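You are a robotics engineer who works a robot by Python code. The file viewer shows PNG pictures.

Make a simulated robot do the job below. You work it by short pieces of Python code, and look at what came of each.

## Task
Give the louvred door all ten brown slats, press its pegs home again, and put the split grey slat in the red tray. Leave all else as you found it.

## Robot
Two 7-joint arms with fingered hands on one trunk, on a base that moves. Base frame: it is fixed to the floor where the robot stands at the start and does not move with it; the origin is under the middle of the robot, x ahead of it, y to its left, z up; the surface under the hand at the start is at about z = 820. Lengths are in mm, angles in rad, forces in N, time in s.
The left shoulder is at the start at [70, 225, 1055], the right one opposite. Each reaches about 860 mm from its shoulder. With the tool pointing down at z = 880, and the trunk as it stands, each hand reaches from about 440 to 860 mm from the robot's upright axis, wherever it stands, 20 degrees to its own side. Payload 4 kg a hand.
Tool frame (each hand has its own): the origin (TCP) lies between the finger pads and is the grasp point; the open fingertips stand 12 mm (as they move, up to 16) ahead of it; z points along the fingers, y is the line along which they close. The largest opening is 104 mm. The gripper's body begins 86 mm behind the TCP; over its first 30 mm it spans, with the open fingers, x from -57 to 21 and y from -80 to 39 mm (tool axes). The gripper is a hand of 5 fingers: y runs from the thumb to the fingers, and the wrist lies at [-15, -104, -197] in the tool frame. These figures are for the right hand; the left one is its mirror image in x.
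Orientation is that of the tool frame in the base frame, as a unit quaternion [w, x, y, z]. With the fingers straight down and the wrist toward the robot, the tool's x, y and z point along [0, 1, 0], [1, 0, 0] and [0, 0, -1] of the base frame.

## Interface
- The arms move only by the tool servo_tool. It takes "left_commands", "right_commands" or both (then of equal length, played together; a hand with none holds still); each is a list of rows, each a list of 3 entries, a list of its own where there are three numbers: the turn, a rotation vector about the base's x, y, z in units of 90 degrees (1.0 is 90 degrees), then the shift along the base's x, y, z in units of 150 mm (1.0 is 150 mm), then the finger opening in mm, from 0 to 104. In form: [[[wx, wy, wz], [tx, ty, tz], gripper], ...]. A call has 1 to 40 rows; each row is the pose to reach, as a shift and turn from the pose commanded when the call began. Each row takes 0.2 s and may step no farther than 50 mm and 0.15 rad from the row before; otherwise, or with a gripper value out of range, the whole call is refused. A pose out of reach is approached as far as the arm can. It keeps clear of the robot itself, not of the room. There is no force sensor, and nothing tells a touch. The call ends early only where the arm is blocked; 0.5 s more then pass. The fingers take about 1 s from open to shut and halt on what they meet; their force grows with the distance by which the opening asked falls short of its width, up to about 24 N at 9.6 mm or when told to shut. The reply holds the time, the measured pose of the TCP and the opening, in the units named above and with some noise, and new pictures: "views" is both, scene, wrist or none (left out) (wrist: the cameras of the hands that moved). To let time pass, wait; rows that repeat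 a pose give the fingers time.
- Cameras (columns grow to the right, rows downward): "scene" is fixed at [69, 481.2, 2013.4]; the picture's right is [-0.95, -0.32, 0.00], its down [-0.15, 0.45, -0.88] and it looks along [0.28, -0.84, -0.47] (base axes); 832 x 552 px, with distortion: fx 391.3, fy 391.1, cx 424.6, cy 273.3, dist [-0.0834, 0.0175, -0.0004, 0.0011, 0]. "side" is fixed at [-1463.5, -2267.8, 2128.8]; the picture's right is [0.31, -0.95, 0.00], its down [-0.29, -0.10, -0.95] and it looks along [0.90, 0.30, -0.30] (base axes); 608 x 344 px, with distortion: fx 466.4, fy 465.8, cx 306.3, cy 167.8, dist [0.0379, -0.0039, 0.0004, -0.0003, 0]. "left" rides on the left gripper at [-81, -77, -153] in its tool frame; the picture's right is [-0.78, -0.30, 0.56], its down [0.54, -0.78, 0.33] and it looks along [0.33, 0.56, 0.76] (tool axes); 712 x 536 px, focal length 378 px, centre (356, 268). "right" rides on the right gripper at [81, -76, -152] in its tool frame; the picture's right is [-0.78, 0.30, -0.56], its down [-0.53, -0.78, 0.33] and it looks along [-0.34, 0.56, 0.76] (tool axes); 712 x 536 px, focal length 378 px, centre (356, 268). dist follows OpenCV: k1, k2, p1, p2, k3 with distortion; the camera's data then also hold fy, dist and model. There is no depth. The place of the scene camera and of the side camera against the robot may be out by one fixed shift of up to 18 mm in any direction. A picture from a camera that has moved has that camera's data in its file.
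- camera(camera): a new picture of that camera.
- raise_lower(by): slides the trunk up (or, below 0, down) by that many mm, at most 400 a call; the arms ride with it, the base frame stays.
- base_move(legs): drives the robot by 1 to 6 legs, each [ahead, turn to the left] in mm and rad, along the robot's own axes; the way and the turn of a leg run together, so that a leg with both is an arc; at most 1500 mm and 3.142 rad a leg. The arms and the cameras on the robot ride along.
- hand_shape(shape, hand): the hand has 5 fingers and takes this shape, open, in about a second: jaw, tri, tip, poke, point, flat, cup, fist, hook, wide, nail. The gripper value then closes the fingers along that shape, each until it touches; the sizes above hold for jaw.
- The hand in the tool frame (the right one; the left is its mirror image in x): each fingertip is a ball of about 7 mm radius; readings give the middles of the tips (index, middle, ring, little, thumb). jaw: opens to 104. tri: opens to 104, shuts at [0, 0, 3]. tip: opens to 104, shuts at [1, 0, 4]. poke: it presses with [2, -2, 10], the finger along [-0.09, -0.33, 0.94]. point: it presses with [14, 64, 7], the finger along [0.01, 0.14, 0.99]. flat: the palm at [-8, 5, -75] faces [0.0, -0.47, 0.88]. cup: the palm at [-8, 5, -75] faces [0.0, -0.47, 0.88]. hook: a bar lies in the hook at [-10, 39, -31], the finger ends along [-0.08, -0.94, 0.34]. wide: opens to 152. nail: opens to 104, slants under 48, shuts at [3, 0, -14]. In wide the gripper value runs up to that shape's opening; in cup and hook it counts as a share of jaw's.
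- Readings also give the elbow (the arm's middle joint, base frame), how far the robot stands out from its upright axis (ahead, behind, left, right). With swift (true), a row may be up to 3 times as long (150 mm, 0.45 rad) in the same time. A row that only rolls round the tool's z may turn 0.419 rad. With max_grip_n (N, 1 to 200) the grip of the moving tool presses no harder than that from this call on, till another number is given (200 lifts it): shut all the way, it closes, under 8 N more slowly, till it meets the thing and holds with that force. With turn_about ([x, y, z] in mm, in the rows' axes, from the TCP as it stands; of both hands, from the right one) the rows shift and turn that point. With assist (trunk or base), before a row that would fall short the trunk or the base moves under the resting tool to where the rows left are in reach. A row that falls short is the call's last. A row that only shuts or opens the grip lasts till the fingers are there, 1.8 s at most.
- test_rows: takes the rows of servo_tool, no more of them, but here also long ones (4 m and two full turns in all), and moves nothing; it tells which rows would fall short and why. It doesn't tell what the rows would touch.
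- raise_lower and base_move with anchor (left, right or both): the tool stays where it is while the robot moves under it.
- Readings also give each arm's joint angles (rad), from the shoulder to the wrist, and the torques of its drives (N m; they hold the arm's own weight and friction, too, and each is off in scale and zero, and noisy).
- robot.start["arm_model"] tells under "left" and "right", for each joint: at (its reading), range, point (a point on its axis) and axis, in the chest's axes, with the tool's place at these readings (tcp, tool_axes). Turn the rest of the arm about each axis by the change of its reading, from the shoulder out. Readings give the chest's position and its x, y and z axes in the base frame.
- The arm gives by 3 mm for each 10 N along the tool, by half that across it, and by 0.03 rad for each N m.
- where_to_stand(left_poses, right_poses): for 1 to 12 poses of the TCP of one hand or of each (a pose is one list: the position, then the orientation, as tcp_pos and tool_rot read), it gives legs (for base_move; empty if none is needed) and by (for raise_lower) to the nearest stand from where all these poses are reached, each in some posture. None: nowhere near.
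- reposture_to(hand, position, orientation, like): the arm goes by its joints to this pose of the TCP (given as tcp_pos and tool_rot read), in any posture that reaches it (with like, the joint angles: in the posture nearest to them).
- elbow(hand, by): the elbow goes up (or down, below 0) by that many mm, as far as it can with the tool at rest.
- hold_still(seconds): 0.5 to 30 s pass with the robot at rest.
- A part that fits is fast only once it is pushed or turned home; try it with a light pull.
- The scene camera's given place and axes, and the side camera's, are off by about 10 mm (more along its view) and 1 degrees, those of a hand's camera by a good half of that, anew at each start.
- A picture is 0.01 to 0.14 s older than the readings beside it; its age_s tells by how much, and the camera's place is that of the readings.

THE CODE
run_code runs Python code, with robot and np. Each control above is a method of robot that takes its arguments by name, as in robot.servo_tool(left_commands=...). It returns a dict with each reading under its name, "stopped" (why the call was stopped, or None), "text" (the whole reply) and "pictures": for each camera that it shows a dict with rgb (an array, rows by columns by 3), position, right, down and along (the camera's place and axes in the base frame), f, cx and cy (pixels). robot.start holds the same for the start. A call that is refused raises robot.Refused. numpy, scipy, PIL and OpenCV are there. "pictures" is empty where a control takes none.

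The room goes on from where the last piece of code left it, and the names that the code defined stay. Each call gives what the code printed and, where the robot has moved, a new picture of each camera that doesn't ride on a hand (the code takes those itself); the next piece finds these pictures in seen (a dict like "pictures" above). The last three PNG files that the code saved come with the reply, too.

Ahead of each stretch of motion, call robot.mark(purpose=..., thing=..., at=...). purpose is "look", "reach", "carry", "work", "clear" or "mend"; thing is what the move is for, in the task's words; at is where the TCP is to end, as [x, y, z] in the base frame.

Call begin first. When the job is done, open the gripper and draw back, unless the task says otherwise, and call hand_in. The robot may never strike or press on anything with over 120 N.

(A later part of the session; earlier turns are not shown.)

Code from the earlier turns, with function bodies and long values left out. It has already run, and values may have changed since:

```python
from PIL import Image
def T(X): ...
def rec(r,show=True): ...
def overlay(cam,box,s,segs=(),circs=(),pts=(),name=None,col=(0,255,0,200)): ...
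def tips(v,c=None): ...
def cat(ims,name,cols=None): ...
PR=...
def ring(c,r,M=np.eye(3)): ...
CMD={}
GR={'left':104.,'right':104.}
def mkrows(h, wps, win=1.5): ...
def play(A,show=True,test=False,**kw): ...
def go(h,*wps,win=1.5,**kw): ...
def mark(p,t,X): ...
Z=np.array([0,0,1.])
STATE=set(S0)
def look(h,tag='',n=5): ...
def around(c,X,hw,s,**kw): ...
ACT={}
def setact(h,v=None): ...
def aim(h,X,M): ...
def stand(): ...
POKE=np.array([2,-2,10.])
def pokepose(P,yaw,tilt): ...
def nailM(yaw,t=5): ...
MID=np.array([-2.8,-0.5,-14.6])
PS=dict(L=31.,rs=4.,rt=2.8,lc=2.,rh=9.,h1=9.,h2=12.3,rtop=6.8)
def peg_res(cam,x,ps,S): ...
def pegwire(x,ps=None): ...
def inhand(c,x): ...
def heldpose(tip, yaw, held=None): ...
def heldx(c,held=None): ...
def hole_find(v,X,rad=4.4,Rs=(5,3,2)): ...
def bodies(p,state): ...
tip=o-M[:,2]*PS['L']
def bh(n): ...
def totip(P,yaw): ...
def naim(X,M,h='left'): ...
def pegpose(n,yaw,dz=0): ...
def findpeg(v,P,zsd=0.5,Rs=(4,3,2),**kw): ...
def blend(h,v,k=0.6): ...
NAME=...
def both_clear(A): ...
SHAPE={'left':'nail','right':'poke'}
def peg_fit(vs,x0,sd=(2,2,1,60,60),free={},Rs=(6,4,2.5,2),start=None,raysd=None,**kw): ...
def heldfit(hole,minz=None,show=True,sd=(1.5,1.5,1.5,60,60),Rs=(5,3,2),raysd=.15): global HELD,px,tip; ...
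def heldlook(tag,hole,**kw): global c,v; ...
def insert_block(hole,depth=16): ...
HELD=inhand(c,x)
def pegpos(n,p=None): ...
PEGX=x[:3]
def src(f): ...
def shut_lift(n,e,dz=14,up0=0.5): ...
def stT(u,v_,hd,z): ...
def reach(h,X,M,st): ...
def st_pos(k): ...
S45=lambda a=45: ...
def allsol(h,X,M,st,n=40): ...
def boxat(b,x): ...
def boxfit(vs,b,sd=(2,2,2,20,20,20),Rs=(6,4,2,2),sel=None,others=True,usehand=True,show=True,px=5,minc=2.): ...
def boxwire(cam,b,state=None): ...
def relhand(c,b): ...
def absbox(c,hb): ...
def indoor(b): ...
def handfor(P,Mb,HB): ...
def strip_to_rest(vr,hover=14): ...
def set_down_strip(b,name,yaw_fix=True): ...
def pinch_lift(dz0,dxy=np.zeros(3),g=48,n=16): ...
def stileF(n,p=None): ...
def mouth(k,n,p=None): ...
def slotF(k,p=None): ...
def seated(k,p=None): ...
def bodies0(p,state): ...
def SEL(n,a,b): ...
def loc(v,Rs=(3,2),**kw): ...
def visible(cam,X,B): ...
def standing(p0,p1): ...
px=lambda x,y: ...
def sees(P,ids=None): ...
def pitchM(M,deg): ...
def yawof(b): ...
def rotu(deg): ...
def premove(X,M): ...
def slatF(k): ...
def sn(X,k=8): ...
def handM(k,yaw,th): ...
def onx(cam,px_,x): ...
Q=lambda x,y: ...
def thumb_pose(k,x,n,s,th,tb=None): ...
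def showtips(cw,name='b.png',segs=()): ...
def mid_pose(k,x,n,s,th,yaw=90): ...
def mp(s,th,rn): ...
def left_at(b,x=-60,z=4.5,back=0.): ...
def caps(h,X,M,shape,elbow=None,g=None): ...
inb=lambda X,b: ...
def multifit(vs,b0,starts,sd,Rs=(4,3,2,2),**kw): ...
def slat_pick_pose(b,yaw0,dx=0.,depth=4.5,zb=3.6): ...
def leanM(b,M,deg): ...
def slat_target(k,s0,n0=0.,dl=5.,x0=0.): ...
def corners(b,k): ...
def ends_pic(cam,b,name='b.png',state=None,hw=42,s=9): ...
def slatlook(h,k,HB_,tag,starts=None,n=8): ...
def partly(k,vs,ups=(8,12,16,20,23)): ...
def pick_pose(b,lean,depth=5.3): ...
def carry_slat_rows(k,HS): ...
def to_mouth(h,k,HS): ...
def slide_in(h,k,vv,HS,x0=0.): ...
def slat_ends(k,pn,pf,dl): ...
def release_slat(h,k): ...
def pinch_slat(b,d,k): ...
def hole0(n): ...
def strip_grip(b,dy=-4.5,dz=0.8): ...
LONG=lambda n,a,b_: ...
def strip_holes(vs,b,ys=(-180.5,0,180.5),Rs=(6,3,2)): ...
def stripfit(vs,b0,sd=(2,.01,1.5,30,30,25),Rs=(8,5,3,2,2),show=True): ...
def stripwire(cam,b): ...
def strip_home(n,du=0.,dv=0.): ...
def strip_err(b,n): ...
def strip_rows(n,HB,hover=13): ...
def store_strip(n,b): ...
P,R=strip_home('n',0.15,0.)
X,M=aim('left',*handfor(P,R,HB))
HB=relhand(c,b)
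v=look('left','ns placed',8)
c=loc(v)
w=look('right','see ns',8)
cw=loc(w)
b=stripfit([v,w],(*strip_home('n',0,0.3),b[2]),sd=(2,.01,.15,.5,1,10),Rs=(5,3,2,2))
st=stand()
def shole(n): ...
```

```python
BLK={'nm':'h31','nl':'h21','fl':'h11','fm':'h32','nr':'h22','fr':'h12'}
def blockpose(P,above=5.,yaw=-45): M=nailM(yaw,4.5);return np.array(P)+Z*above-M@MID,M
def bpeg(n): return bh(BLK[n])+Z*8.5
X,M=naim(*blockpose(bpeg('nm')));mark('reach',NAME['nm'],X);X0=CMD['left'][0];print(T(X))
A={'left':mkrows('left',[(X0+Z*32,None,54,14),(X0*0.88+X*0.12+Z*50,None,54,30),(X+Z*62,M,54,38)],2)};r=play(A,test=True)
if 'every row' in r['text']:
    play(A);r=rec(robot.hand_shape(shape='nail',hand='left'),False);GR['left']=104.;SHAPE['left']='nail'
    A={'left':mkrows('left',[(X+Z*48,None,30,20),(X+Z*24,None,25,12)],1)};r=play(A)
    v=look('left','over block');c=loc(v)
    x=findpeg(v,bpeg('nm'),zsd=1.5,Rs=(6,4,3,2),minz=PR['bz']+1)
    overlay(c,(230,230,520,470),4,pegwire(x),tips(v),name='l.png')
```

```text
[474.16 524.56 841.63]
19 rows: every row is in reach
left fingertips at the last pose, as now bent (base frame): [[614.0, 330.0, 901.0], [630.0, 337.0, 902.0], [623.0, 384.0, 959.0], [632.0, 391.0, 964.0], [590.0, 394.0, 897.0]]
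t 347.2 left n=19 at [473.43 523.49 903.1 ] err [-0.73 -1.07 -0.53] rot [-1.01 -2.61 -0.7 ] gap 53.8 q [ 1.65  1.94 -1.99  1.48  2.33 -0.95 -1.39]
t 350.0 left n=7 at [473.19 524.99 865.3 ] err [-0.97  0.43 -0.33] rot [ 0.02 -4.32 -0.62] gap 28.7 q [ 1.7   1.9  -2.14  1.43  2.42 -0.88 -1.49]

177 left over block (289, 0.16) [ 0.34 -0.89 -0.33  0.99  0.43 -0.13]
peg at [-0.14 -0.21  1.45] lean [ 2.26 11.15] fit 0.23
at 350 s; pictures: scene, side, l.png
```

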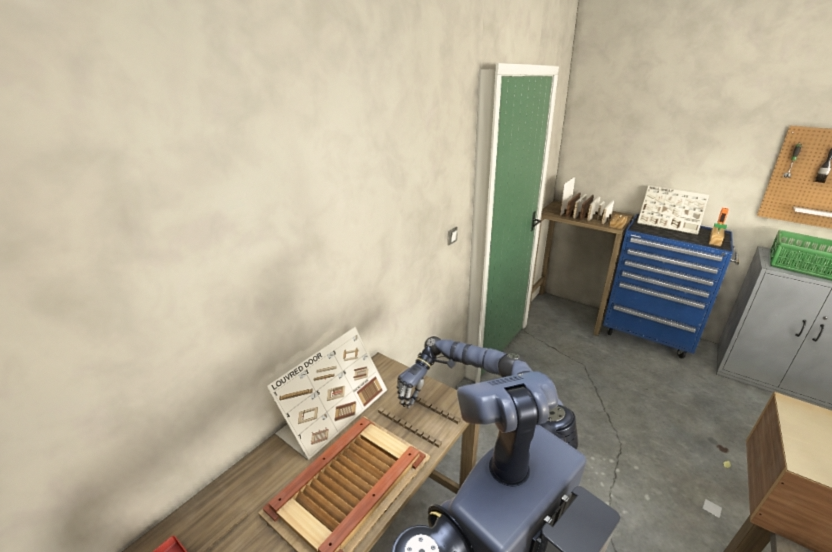

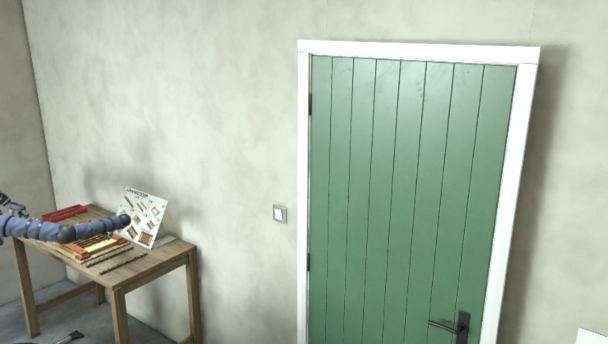

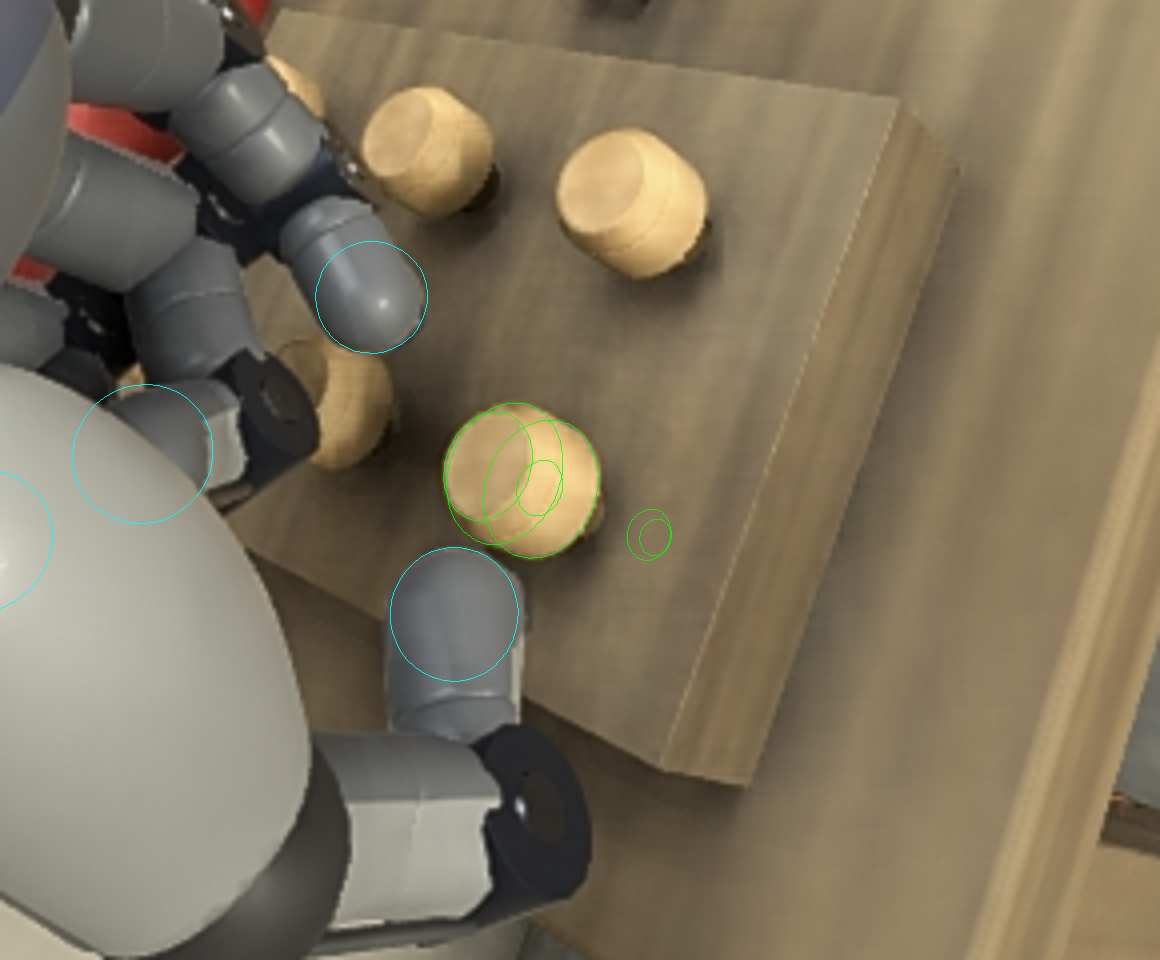

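```python
def down_on_block(n,x,above=4.6):
    global PEGX,v,c
    blend('left',v,0.7);X,M=aim('left',*blockpose(x[:3],above))
    go('left',(X+Z*9,M,23,9),(X,None,22,5),win=1)
    v=look('left','at block '+n);c=loc(v,verbose=False);x=findpeg(v,x[:3],zsd=1.,Rs=(4,3,2),minz=PR['bz']+1);PEGX=x[:3]
    e=c['M'].T@(x[:3]+Z*5-c['X'])-MID;print('head off the pinch',e)
    overlay(c,(260,250,430,420),4,pegwire(x),tips(v),name='l.png');return e
def lift_from_block(n,e,force=14):
    global v,c,HELD
    mark('carry',NAME[n],shole(n)+Z*10)
    d=c['M']@np.array([0.8*e[0],0.6*(e[1]+0.5),0])-Z*np.clip(e[2]*0.8-0.3,-2.5,2.5);print('shift',T(d))
    A=np.array([np.r_[0,0,0,d,19],np.r_[0,0,0,d,0]]);play({'left':A[:1]},show=False);play({'left':np.zeros((1,7))},max_grip_n=force,show=False)
    r=go('left',(CMD['left'][0]+Z*10,None,0,4),win=0.5);print(r['left_fingertips'][0],r['left_fingertips'][4])
    v=look('left','lifted '+n);c=loc(v,verbose=False);o=[]
    for d0 in(7,10,13,16):
        x,ps,sdv,med,SS=peg_fit([v],np.r_[PEGX[:2],PEGX[2]+d0,0,0],sd=(.8,.8,3,25,25),Rs=(6,4,2),minz=PR['bz']+1)
        S=SS[0];e_=np.abs(peg_res(c,x,PS,S)/S[5]);o.append((float(((e_<0.6)*S[5]).sum()),x,med))
    sc,x,med=max(o,key=lambda t:t[0]);HELD=inhand(c,x);print('risen',T(x[:3]-PEGX),x[3:],'fit %.2f'%med,HELD,[round(t[0]) for t in o])
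    cat([overlay(c,(280,280,420,420),4.5,pegwire(x)),overlay(c,(280,280,420,420),4.5)],'l.png')
    return -12.5<HELD[0][2]<-7.5 and np.hypot(HELD[0][0]+2.8,HELD[0][1]+1.5)<3 and med<0.35
e=down_on_block('nm',x)
if np.abs(e).max()<3.5: ok=lift_from_block('nm',e);print(ok)
```

```text
t 351.5 left n=5 at [472.51 522.06 842.  ] err [-1.26 -1.98 -1.25] rot [ 0.95 -4.66 -1.06] gap 21.9 q [ 1.74  1.88 -2.24  1.41  2.47 -0.84 -1.55]
peg at [ 0.2  -0.19 -0.67] lean [7.24 6.6 ] fit 0.22
head off the pinch [ 1.54  0.68 -0.9 ]
shift [1.37 0.37 1.08]
t 354.5 left n=3 at [472.85 524.36 853.6 ] err [-2.28 -0.05 -0.73] rot [ 1.63 -1.92 -1.12] gap 12.2 q [ 1.71  1.89 -2.19  1.43  2.44 -0.86 -1.51]
[-2.4, 13.5, -13.7] [-2.8, -15.1, -15.2]
risen [ 0.06 -0.37 10.58] [21.    4.82] fit 0.17 (array([-2.53, -0.73, -9.85]), array([-0.01,  0.1 , -1.  ])) [82, 80, 80, 81]
True
at 355 s; pictures: scene, side, l.png
```

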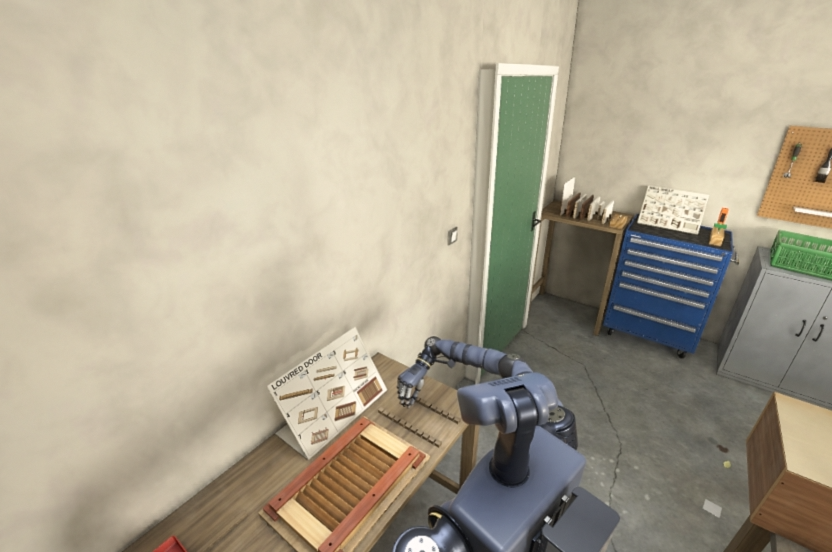

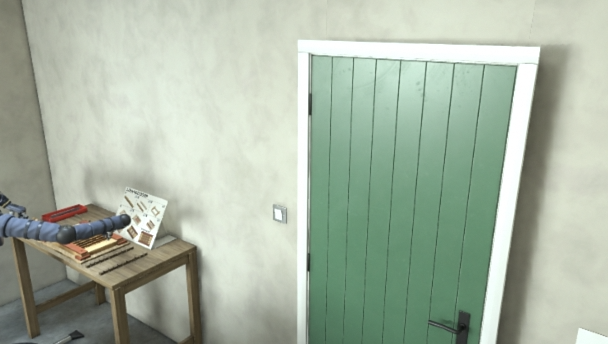

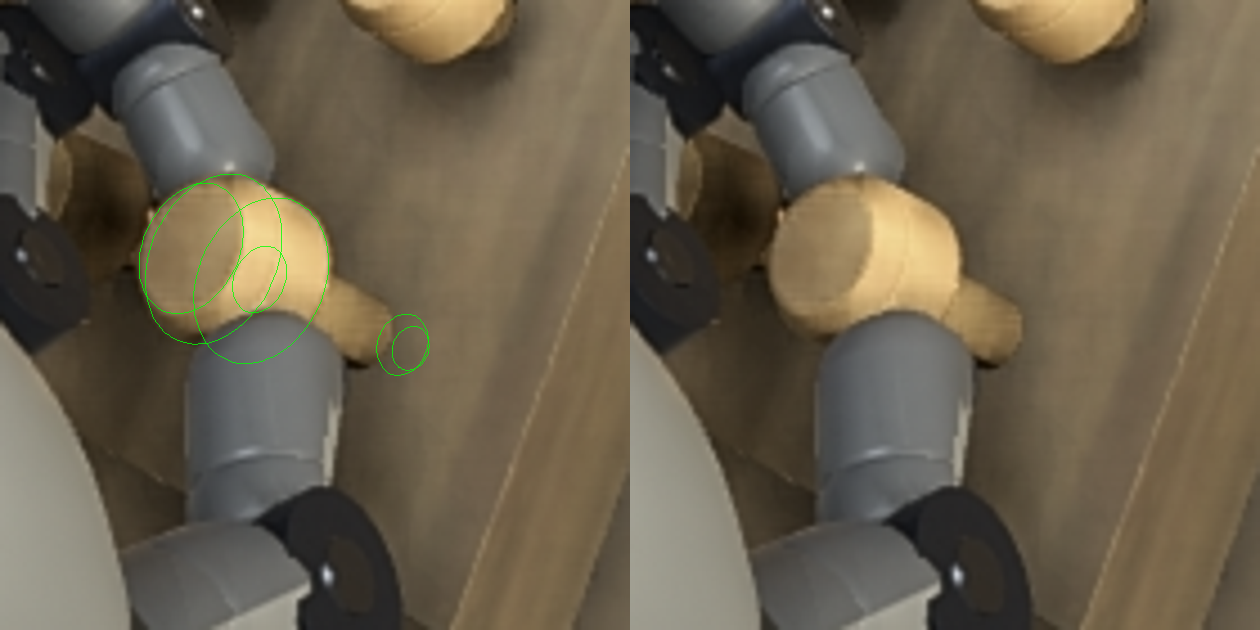

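```python
YAW={'nm':-50,'nl':-55,'nr':-50,'fl':-45,'fm':-45,'fr':-45}
HOLE={}
def carry_door(n,right=None):
    yaw=YAW[n];H=shole(n);X,M=naim(*heldpose(H+Z*11,yaw));X0=CMD['left'][0];d=X-X0;d[2]=0;d/=np.linalg.norm(d)
    A={'left':mkrows('left',[(X0+Z*16,None,0,8),(X0+Z*46,None,0,18),(np.r_[(X0+d*45)[:2],926],None,0,28),(np.r_[(X-d*45)[:2],926],M,0,40),(X+Z*10,None,0,22),(X,None,0,8)])}
    if right is not None: A['right']=right
    print('clear',both_clear(A));B_=dict(A);B_['left']=np.vstack([A['left'],A['left'][-1]-np.r_[0,0,0,0,0,36,0]]);r=play(B_,test=True)
    if 'every row' not in r['text']: return False
    play(A);heldlook('over '+n,H,Rs=(7,5,3,2),show=False)
    Xh,rad,e_=hole_find(v,H,4.4,Rs=(4,3,2));print('hole off the model',T(Xh-H),'r %.2f fit %.2f'%(rad,e_))
    if e_<0.3 and abs(rad-4.4)<0.5 and np.linalg.norm(Xh-H)<1.2: H=0.3*H+0.7*Xh
    HOLE[n]=H
    if (tip-H)[2]<5 or np.linalg.norm((tip-H)[:2])>6: heldfit(H);return False
    blend('left',v,0.7);Xc,Mc=totip(H+Z*2.4,yaw);go('left',(Xc+Z*3,Mc,0,5),(Xc,Mc,0,4),win=1)
    heldlook('near '+n,H);return np.linalg.norm((tip-H)[:2])<2
ok=carry_door('nm');print(ok)
```

```text
clear 236.9
23 rows: every row is in reach
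left fingertips at the last pose, as now bent (base frame): [[460.0, -148.0, 876.0], [464.0, -124.0, 918.0], [477.0, -116.0, 924.0], [488.0, -110.0, 929.0], [450.0, -123.0, 874.0]]
t 359.4 left n=22 at [478.17   4.19 895.2 ] err [-0.91  0.15 -1.81] rot [ 1.7  -1.12  4.94] gap 12.2 q [ 1.25  0.95 -1.7   2.27  0.57 -0.89  0.99]
held [-2.46 -0.8  -9.81] [0.002, 0.089, -0.996] lean [-11.37   4.94] fit 0.17 tip-hole [ 0.07 -0.05  8.9 ] dp [-0.18 -0.64  0.71 -0.35  0.09  0.22]
hole off the model [-0.06 -0.31  0.  ] r 4.35 fit 0.09
t 360.4 left n=3 at [478.86   2.62 889.3 ] err [-0.12 -1.06 -0.6 ] rot [ 0.57 -3.34 -1.95] gap 12.2 q [ 1.24  0.94 -1.71  2.26  0.56 -0.89  0.98]
held [-2.8  -1.14 -9.49] [0.061, 0.142, -0.988] lean [26.23 74.34] fit 0.31 tip-hole [-3.32  0.23  1.72] dp [-0.23 -0.06  0.43  0.52  0.66  0.21]
False
at 360 s; pictures: scene, side, l.png
```

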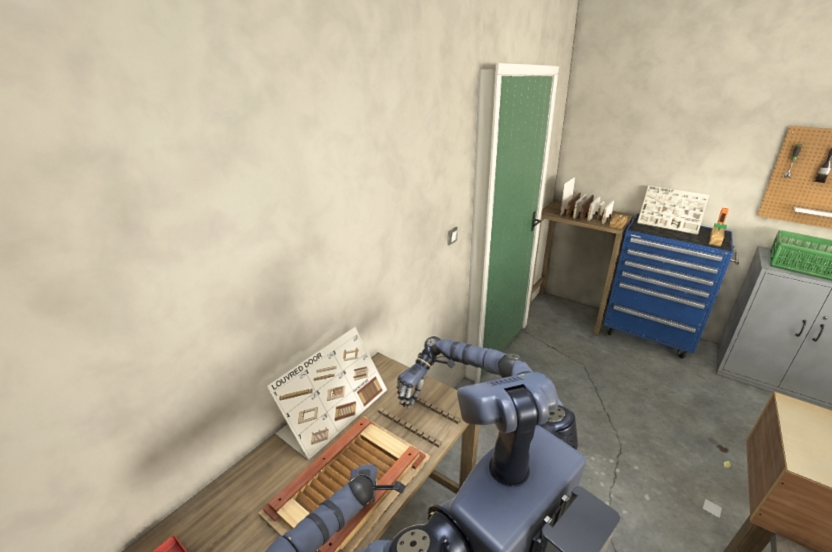

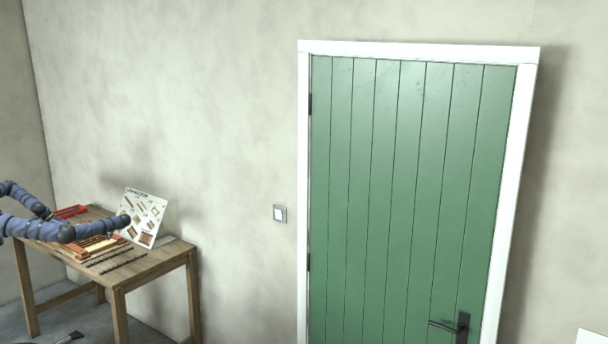

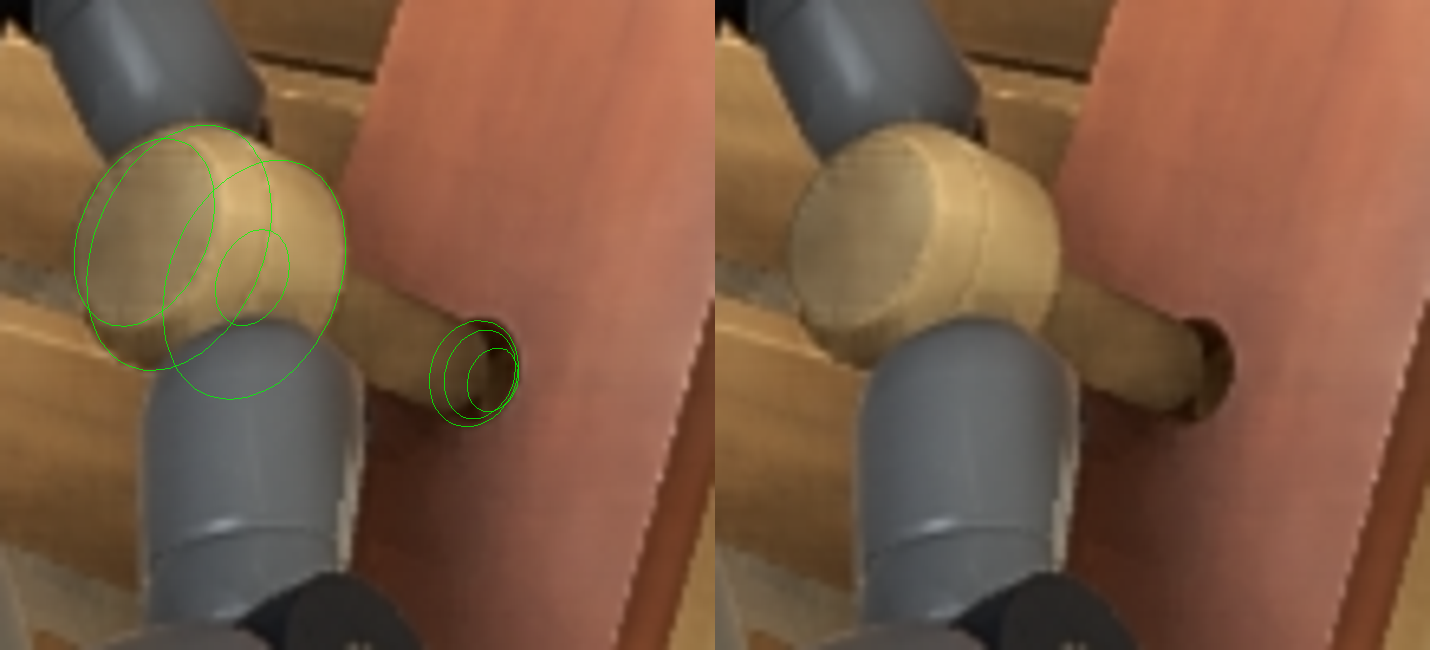

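```python
HELD=(np.array([-2.46,-0.8,-9.81]),np.array([0.002,0.089,-0.996]));HELD=(HELD[0],HELD[1]/np.linalg.norm(HELD[1]))
TIGHT=dict(sd=(.2,.2,.2,4,4),Rs=(1.5,1.5))
heldfit(HOLE['nm'],**TIGHT)
def insert_door(n,depth=21.5):
    H=HOLE[n];yaw=YAW[n];X2,M2=totip(H-Z*depth,yaw);X1,_=totip(H+Z*1.0,yaw)
    r=go('left',(X1,M2,0,2),(X1-Z*10,M2,0,4),(X2,M2,0,5),win=1)
    heldlook('in '+n,H,minz=H[2]+1,sd=(1,1,1.5,30,30),Rs=(4,3,2))
    return (tip-H)[2]<-depth+3
if np.linalg.norm((tip-HOLE['nm'])[:2])<2: print(insert_door('nm'))
```

```text
held [-2.45 -0.78 -9.81] [-0.0, 0.088, -0.996] lean [-0.96 -3.1 ] fit 0.20 tip-hole [-0.42  0.1   1.98] dp [-0.23 -0.06  0.43  0.52  0.66  0.21]
t 362.0 left n=7 at [479.05   2.68 868.7 ] err [-0.41 -0.91  2.29] rot [-3.22 -3.79 -0.76] gap 12.8 q [ 1.21  0.93 -1.74  2.22  0.49 -0.85  1.01]
held [ -2.19  -0.37 -10.16] [0.019, 0.102, -0.995] lean [ 0.11 24.02] fit 0.23 tip-hole [ -0.33  -0.6  -17.47] dp [-1.16 -0.28 -0.22 -0.41  0.05 -0.33]
False
at 362 s; pictures: scene, side, l.png
```

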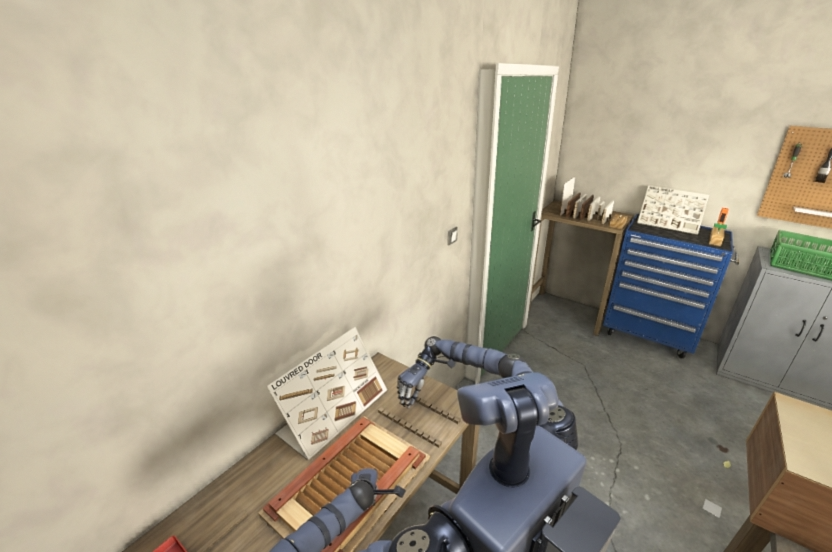

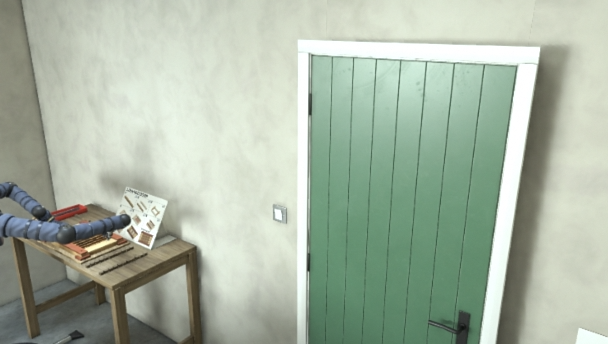

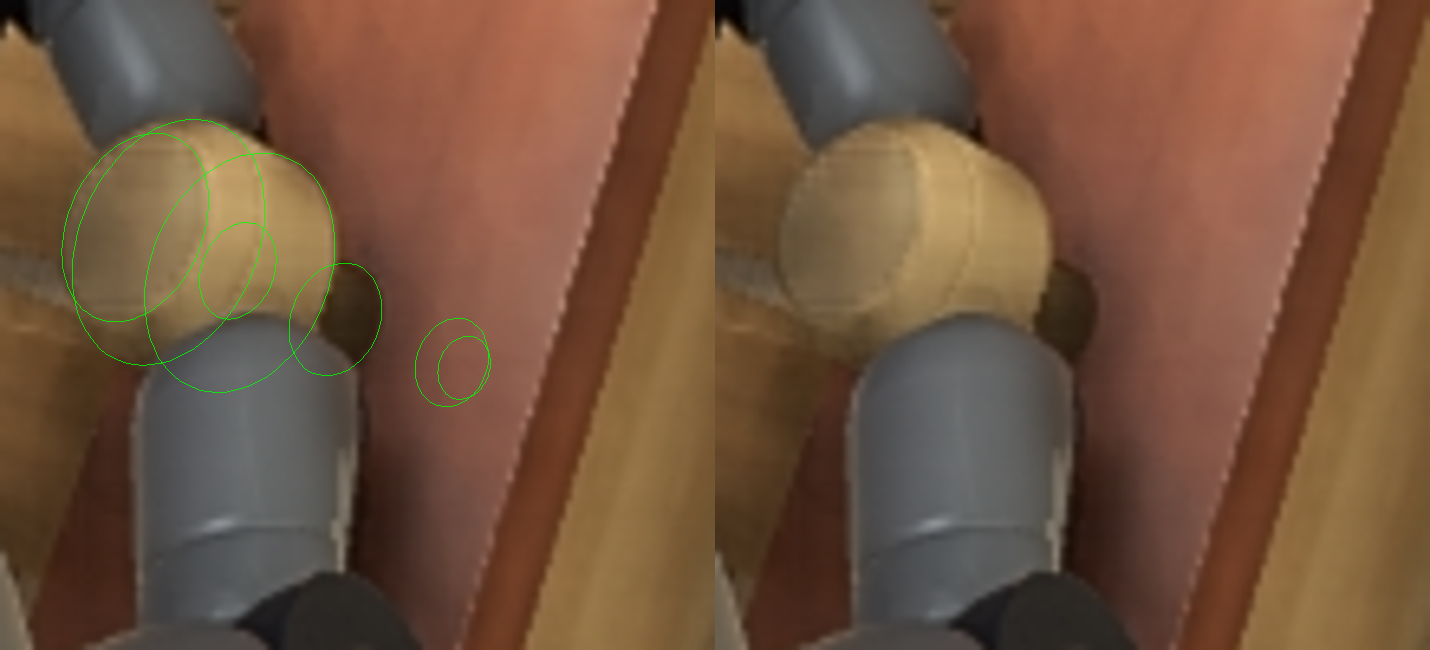

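```python
import inspect
H=HOLE['nm']
heldlook('in nm again',H,minz=H[2]+1,sd=(1,1,1.5,30,30),Rs=(4,3,2))
vr=look('right','nm from right');cr=loc(vr)
cat([Image.fromarray(v['rgb']),Image.fromarray(vr['rgb'])],'both.png')
cat([around(cr,H+Z*12,50,7,segs=pegwire(px)),around(cr,H+Z*12,50,7)],'r.png')
print(T(c['X']),T(CMD['left'][0]),T(ACT['left'][0]))
```

```text
held [ -2.2   -0.38 -10.14] [0.022, 0.105, -0.994] lean [ 1.96 28.72] fit 0.24 tip-hole [ -0.5   -0.59 -17.5 ] dp [-1.16 -0.27 -0.22 -0.42  0.05 -0.34]

184 right nm from right (703, 0.22) [ 0.24 -0.16  0.26  0.44 -0.72  0.77]
[478.31   2.01 868.78] [479.46   3.59 866.41] [-1.15 -1.58  2.37]
at 362 s; pictures: l.png, both.png, r.png
```

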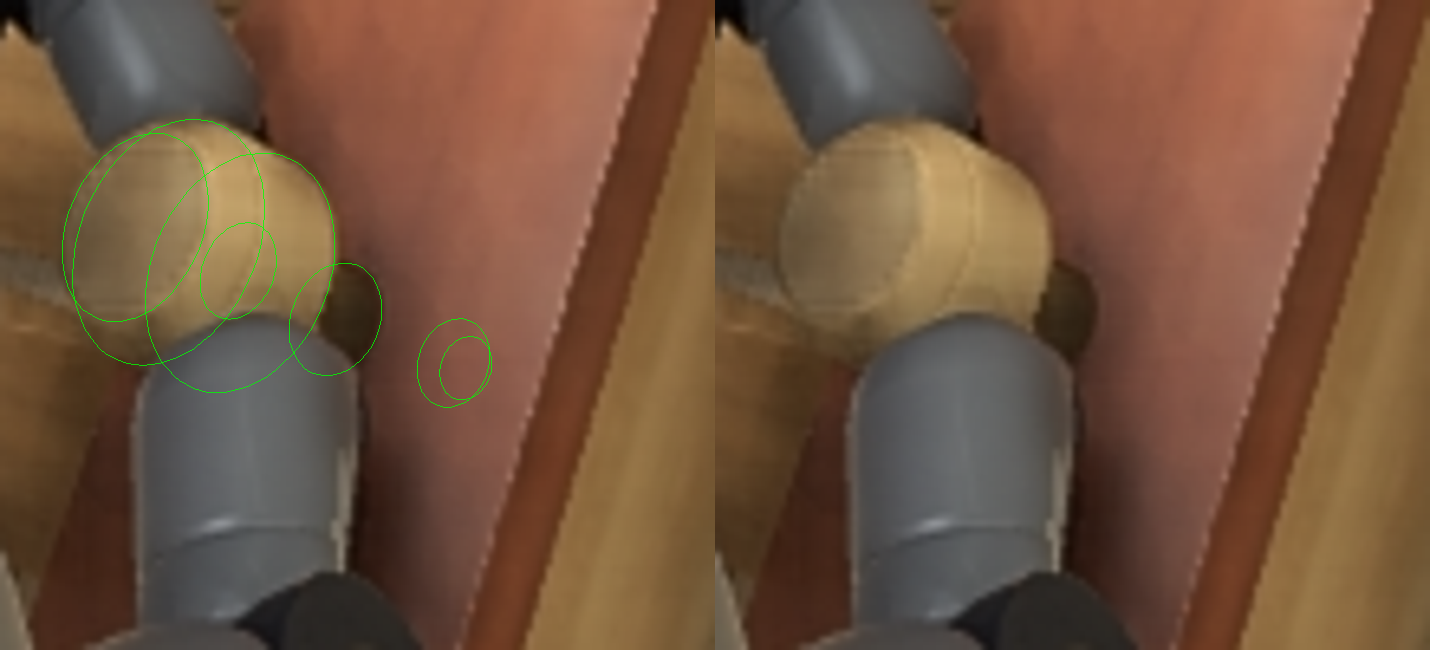

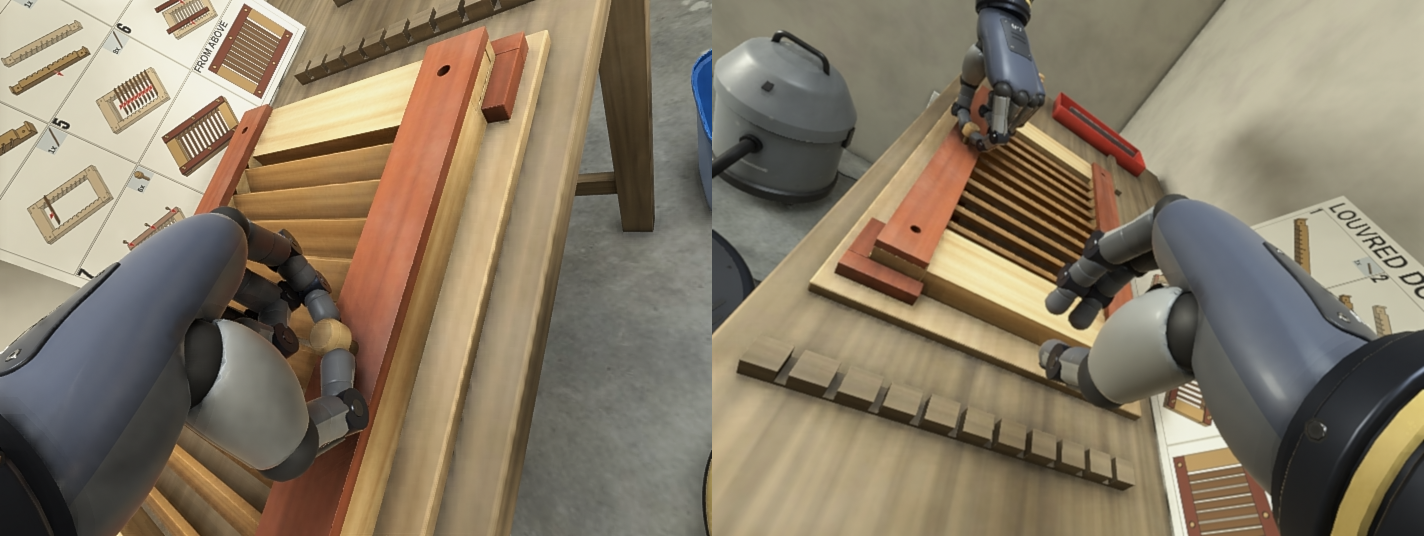

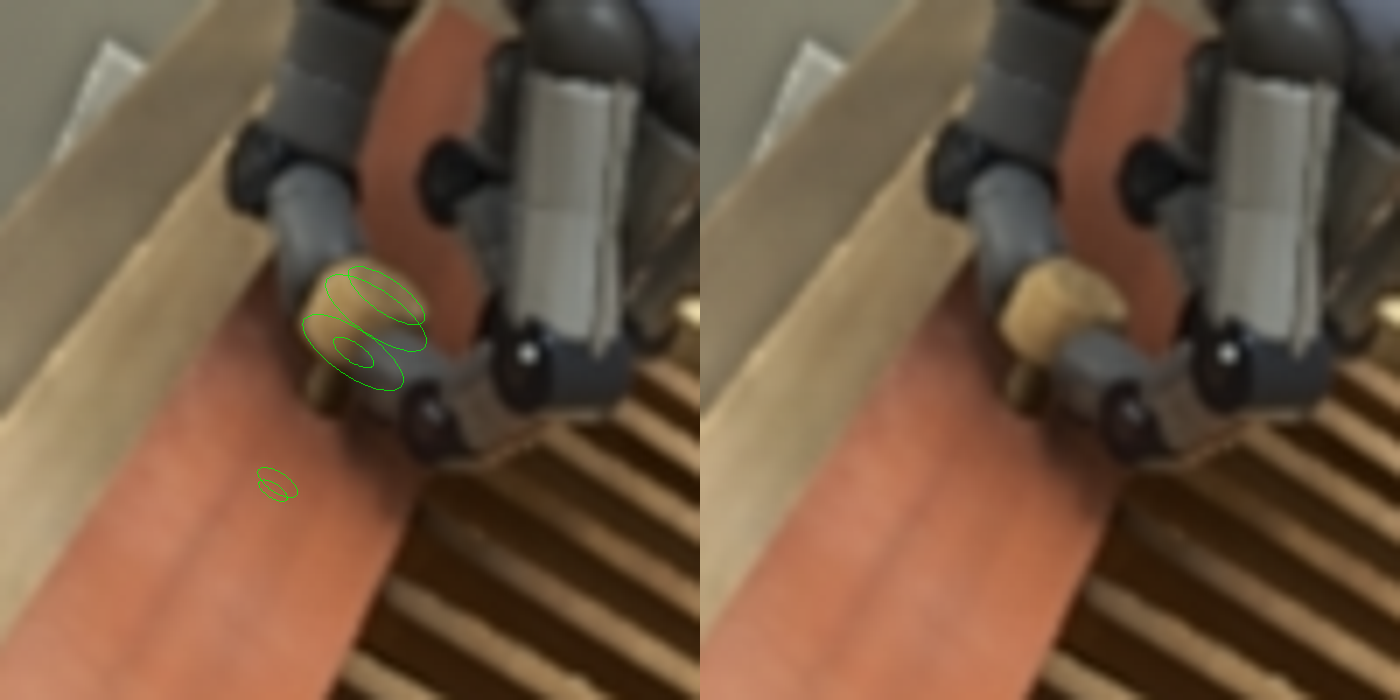

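```python
mark('work',NAME['nm'],shole('nm'))
def standing(n,tag,z0=(0.8,3,6,9,12),show=True):
    # height of the head's underside over the strip, for a peg that stands in its hole
    global v,c,px
    H=HOLE[n];v=look('left',tag);c=loc(v,verbose=False);setact('left',v);o=[]
    for d0 in z0:
        x,ps,sdv,med,SS=peg_fit([v],np.r_[H+Z*d0,0,0],sd=(.3,.3,2,15,15),Rs=(4,3,2),minz=H[2]+0.5)
        S=SS[0];e=np.abs(peg_res(c,x,PS,S)/S[5]);o.append((float(((e<0.6)*S[5]).sum()),x,med))
    sc,px,med=max(o,key=lambda t:t[0]);e=c['M'].T@(px[:3]-c['X'])-MID
    print('underside-hole',T(px[:3]-H),'lean',px[3:],'fit %.2f'%med,[(round(t[0]),round(t[1][2]-H[2],1)) for t in o],'| underside-pinch (tool)',e,'| hand err',T(ACT['left'][0]))
    if show: cat([overlay(c,(290,290,410,400),6.5,pegwire(px)[:3]+[ring(H,4.4)]),overlay(c,(290,290,410,400),6.5)],'l.png')
    return px[2]-H[2]
r=go('left',(CMD['left'][0]+Z*1.5,None,22,4),win=0.5)
print(r['left_fingertips'][0],r['left_fingertips'][4])
standing('nm','released nm')
vr=look('right','nm from right');cr=loc(vr)
cat([around(cr,H+Z*12,40,8,segs=pegwire(px)[:3]),around(cr,H+Z*12,40,8)],'r.png')
```

```text
t 363.5 left n=2 at [479.12   3.12 866.1 ] err [-0.33 -0.47 -1.81] rot [ 0.29 -1.88 -0.73] gap 22.2 q [ 1.21  0.93 -1.74  2.22  0.49 -0.85  1.01]
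[-3.4, 16.6, -14.0] [-2.7, -18.8, -16.1]
underside-hole [-0.09 -0.15 12.49] lean [-4.68  7.65] fit 0.27 [(16, np.float64(-1.1)), (21, np.float64(4.8)), (21, np.float64(6.4)), (69, np.float64(12.3)), (72, np.float64(12.5))] | underside-pinch (tool) [0.27 0.27 1.67] | hand err [-1.3  -1.16 -1.53]

186 right nm from right (699, 0.22) [ 0.12 -0.25  0.42  0.68 -0.78  0.56]
at 364 s; pictures: scene, side, l.png, r.png
```

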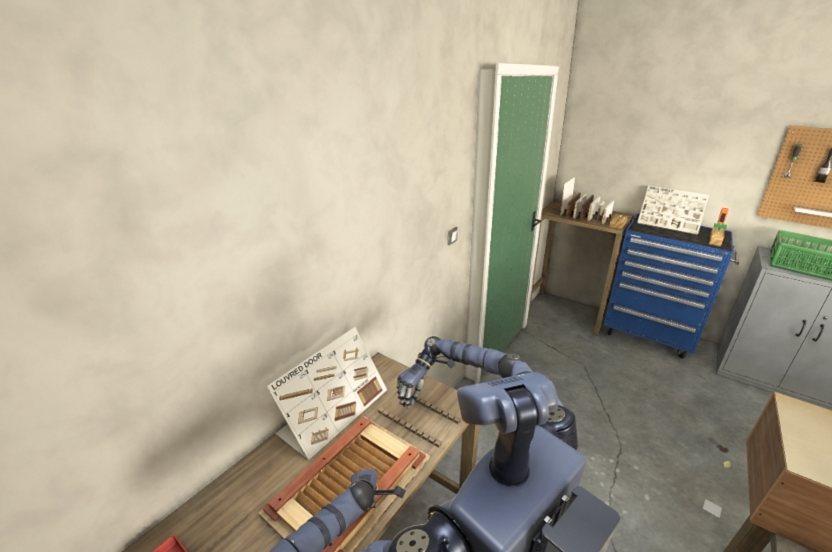

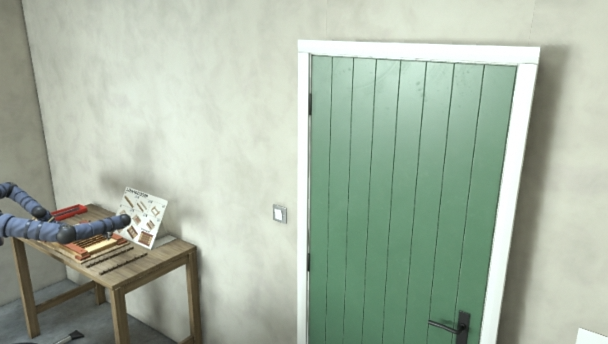

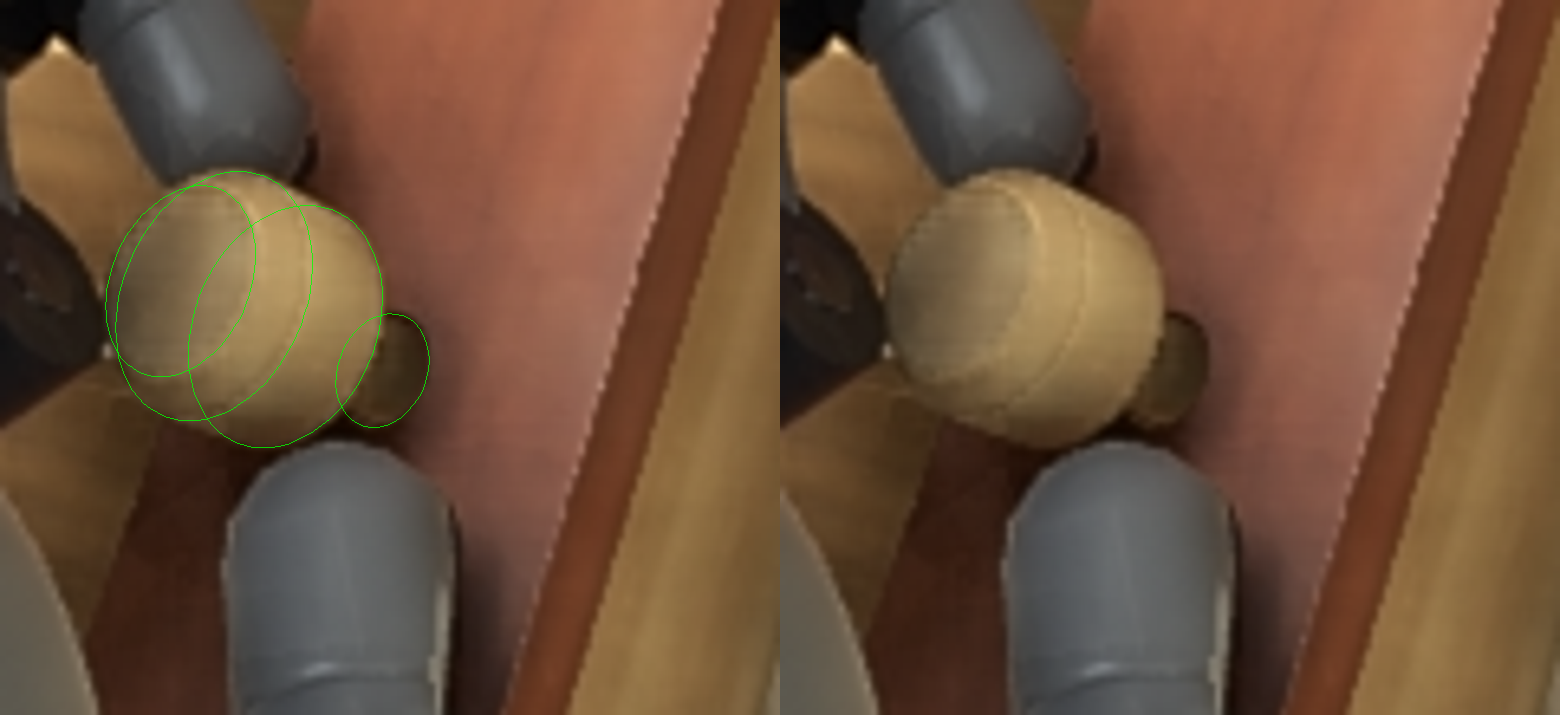

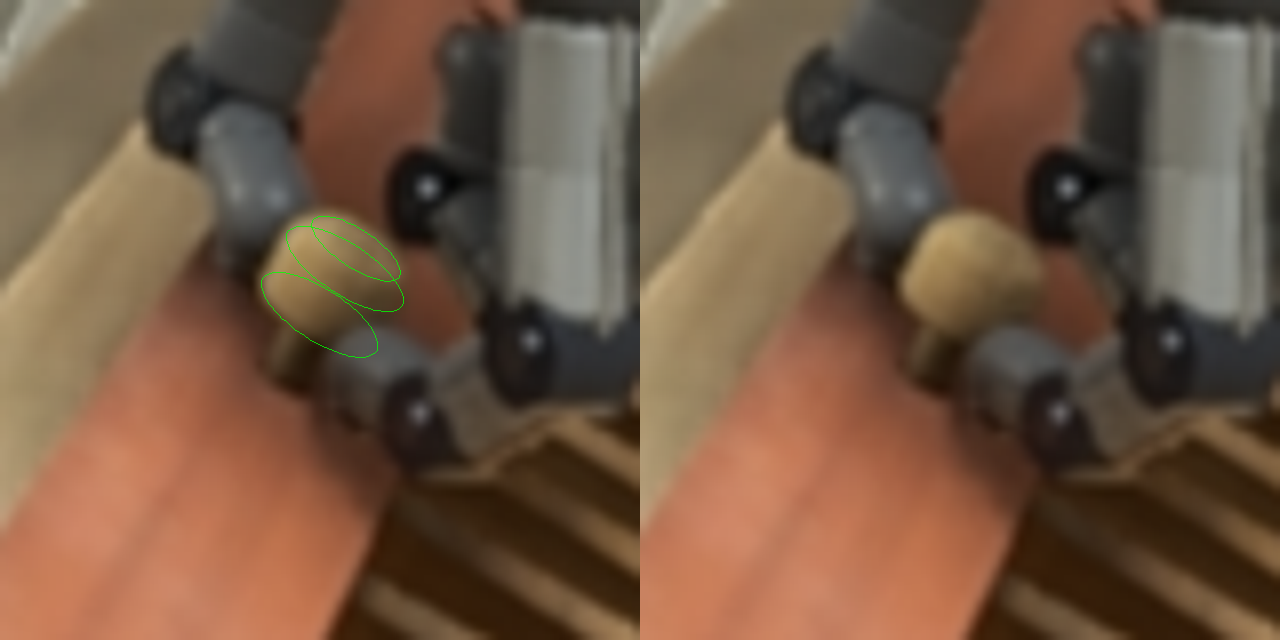

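```python
def shoulder(n,above=10.3,force=24):
    blend('left',v,0.5);M=nailM(YAW[n],4.5);X,Mc=aim('left',px[:3]+Z*above-M@MID,M)
    go('left',(X+Z*0.5,Mc,20,5),win=0.5)
    r=play({'left':np.zeros((1,7))},max_grip_n=force);print(r['left_fingertips'][0],r['left_fingertips'][4])
def push(d,sp=4,win=1):
    r=go('left',(CMD['left'][0]-Z*d,None,0,sp),win=win);print(r['left_fingertips'][0],r['left_fingertips'][4],'tq',r['left_joint torques']);return r
shoulder('nm')
h0=standing('nm','shoulder nm',z0=(9,12),show=False)
push(h0+3)
h1=standing('nm','pushed nm')
vr=look('right','nm from right');cr=loc(vr)
cat([around(cr,H+Z*12,40,8,segs=pegwire(px)[:3]),around(cr,H+Z*12,40,8)],'r.png')
```

```text
t 364.6 left n=3 at [478.23   2.63 876.4 ] err [-1.3  -1.11  0.4 ] rot [-2.64 -3.73  0.51] gap 20.7 q [ 1.23  0.93 -1.73  2.24  0.53 -0.87  1.  ]
t 365.7 left n=1 at [478.01   2.99 876.6 ] err [-1.51 -0.75  0.6 ] rot [-2.64 -3.73  0.51] gap 13.4 q [ 1.23  0.93 -1.73  2.24  0.53 -0.87  0.99]
[-3.1, 13.3, -14.2] [-1.5, -13.5, -16.1]
underside-hole [-0.03  0.05 11.85] lean [-2.3   0.66] fit 0.21 [(66, np.float64(11.8)), (66, np.float64(11.9))] | underside-pinch (tool) [-0.1   0.17 11.15] | hand err [-1.48 -0.27 -0.82]
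t 367.0 left n=5 at [478.18   3.46 866.5 ] err [-1.34 -0.28  5.35] rot [ 0.1  -4.6  -1.36] gap 13.7 q [ 1.21  0.92 -1.74  2.21  0.51 -0.86  0.99]
[-3.1, 13.3, -14.2] [-1.5, -13.5, -16.1] tq [6.83, 2.14, 3.43, -1.06, -0.39, -0.11, -0.07]
underside-hole [0.01 0.03 3.53] lean [6.65 1.27] fit 0.21 [(67, np.float64(3.5)), (67, np.float64(3.6)), (67, np.float64(3.7)), (20, np.float64(7.3)), (16, np.float64(10.8))] | underside-pinch (tool) [ 0.09 -0.37  9.51] | hand err [-1.16 -0.92  4.13]

189 right nm from right (698, 0.21) [ 0.02 -0.61  0.07  0.26 -1.    0.84]
at 367 s; pictures: scene, side, l.png, r.png
```

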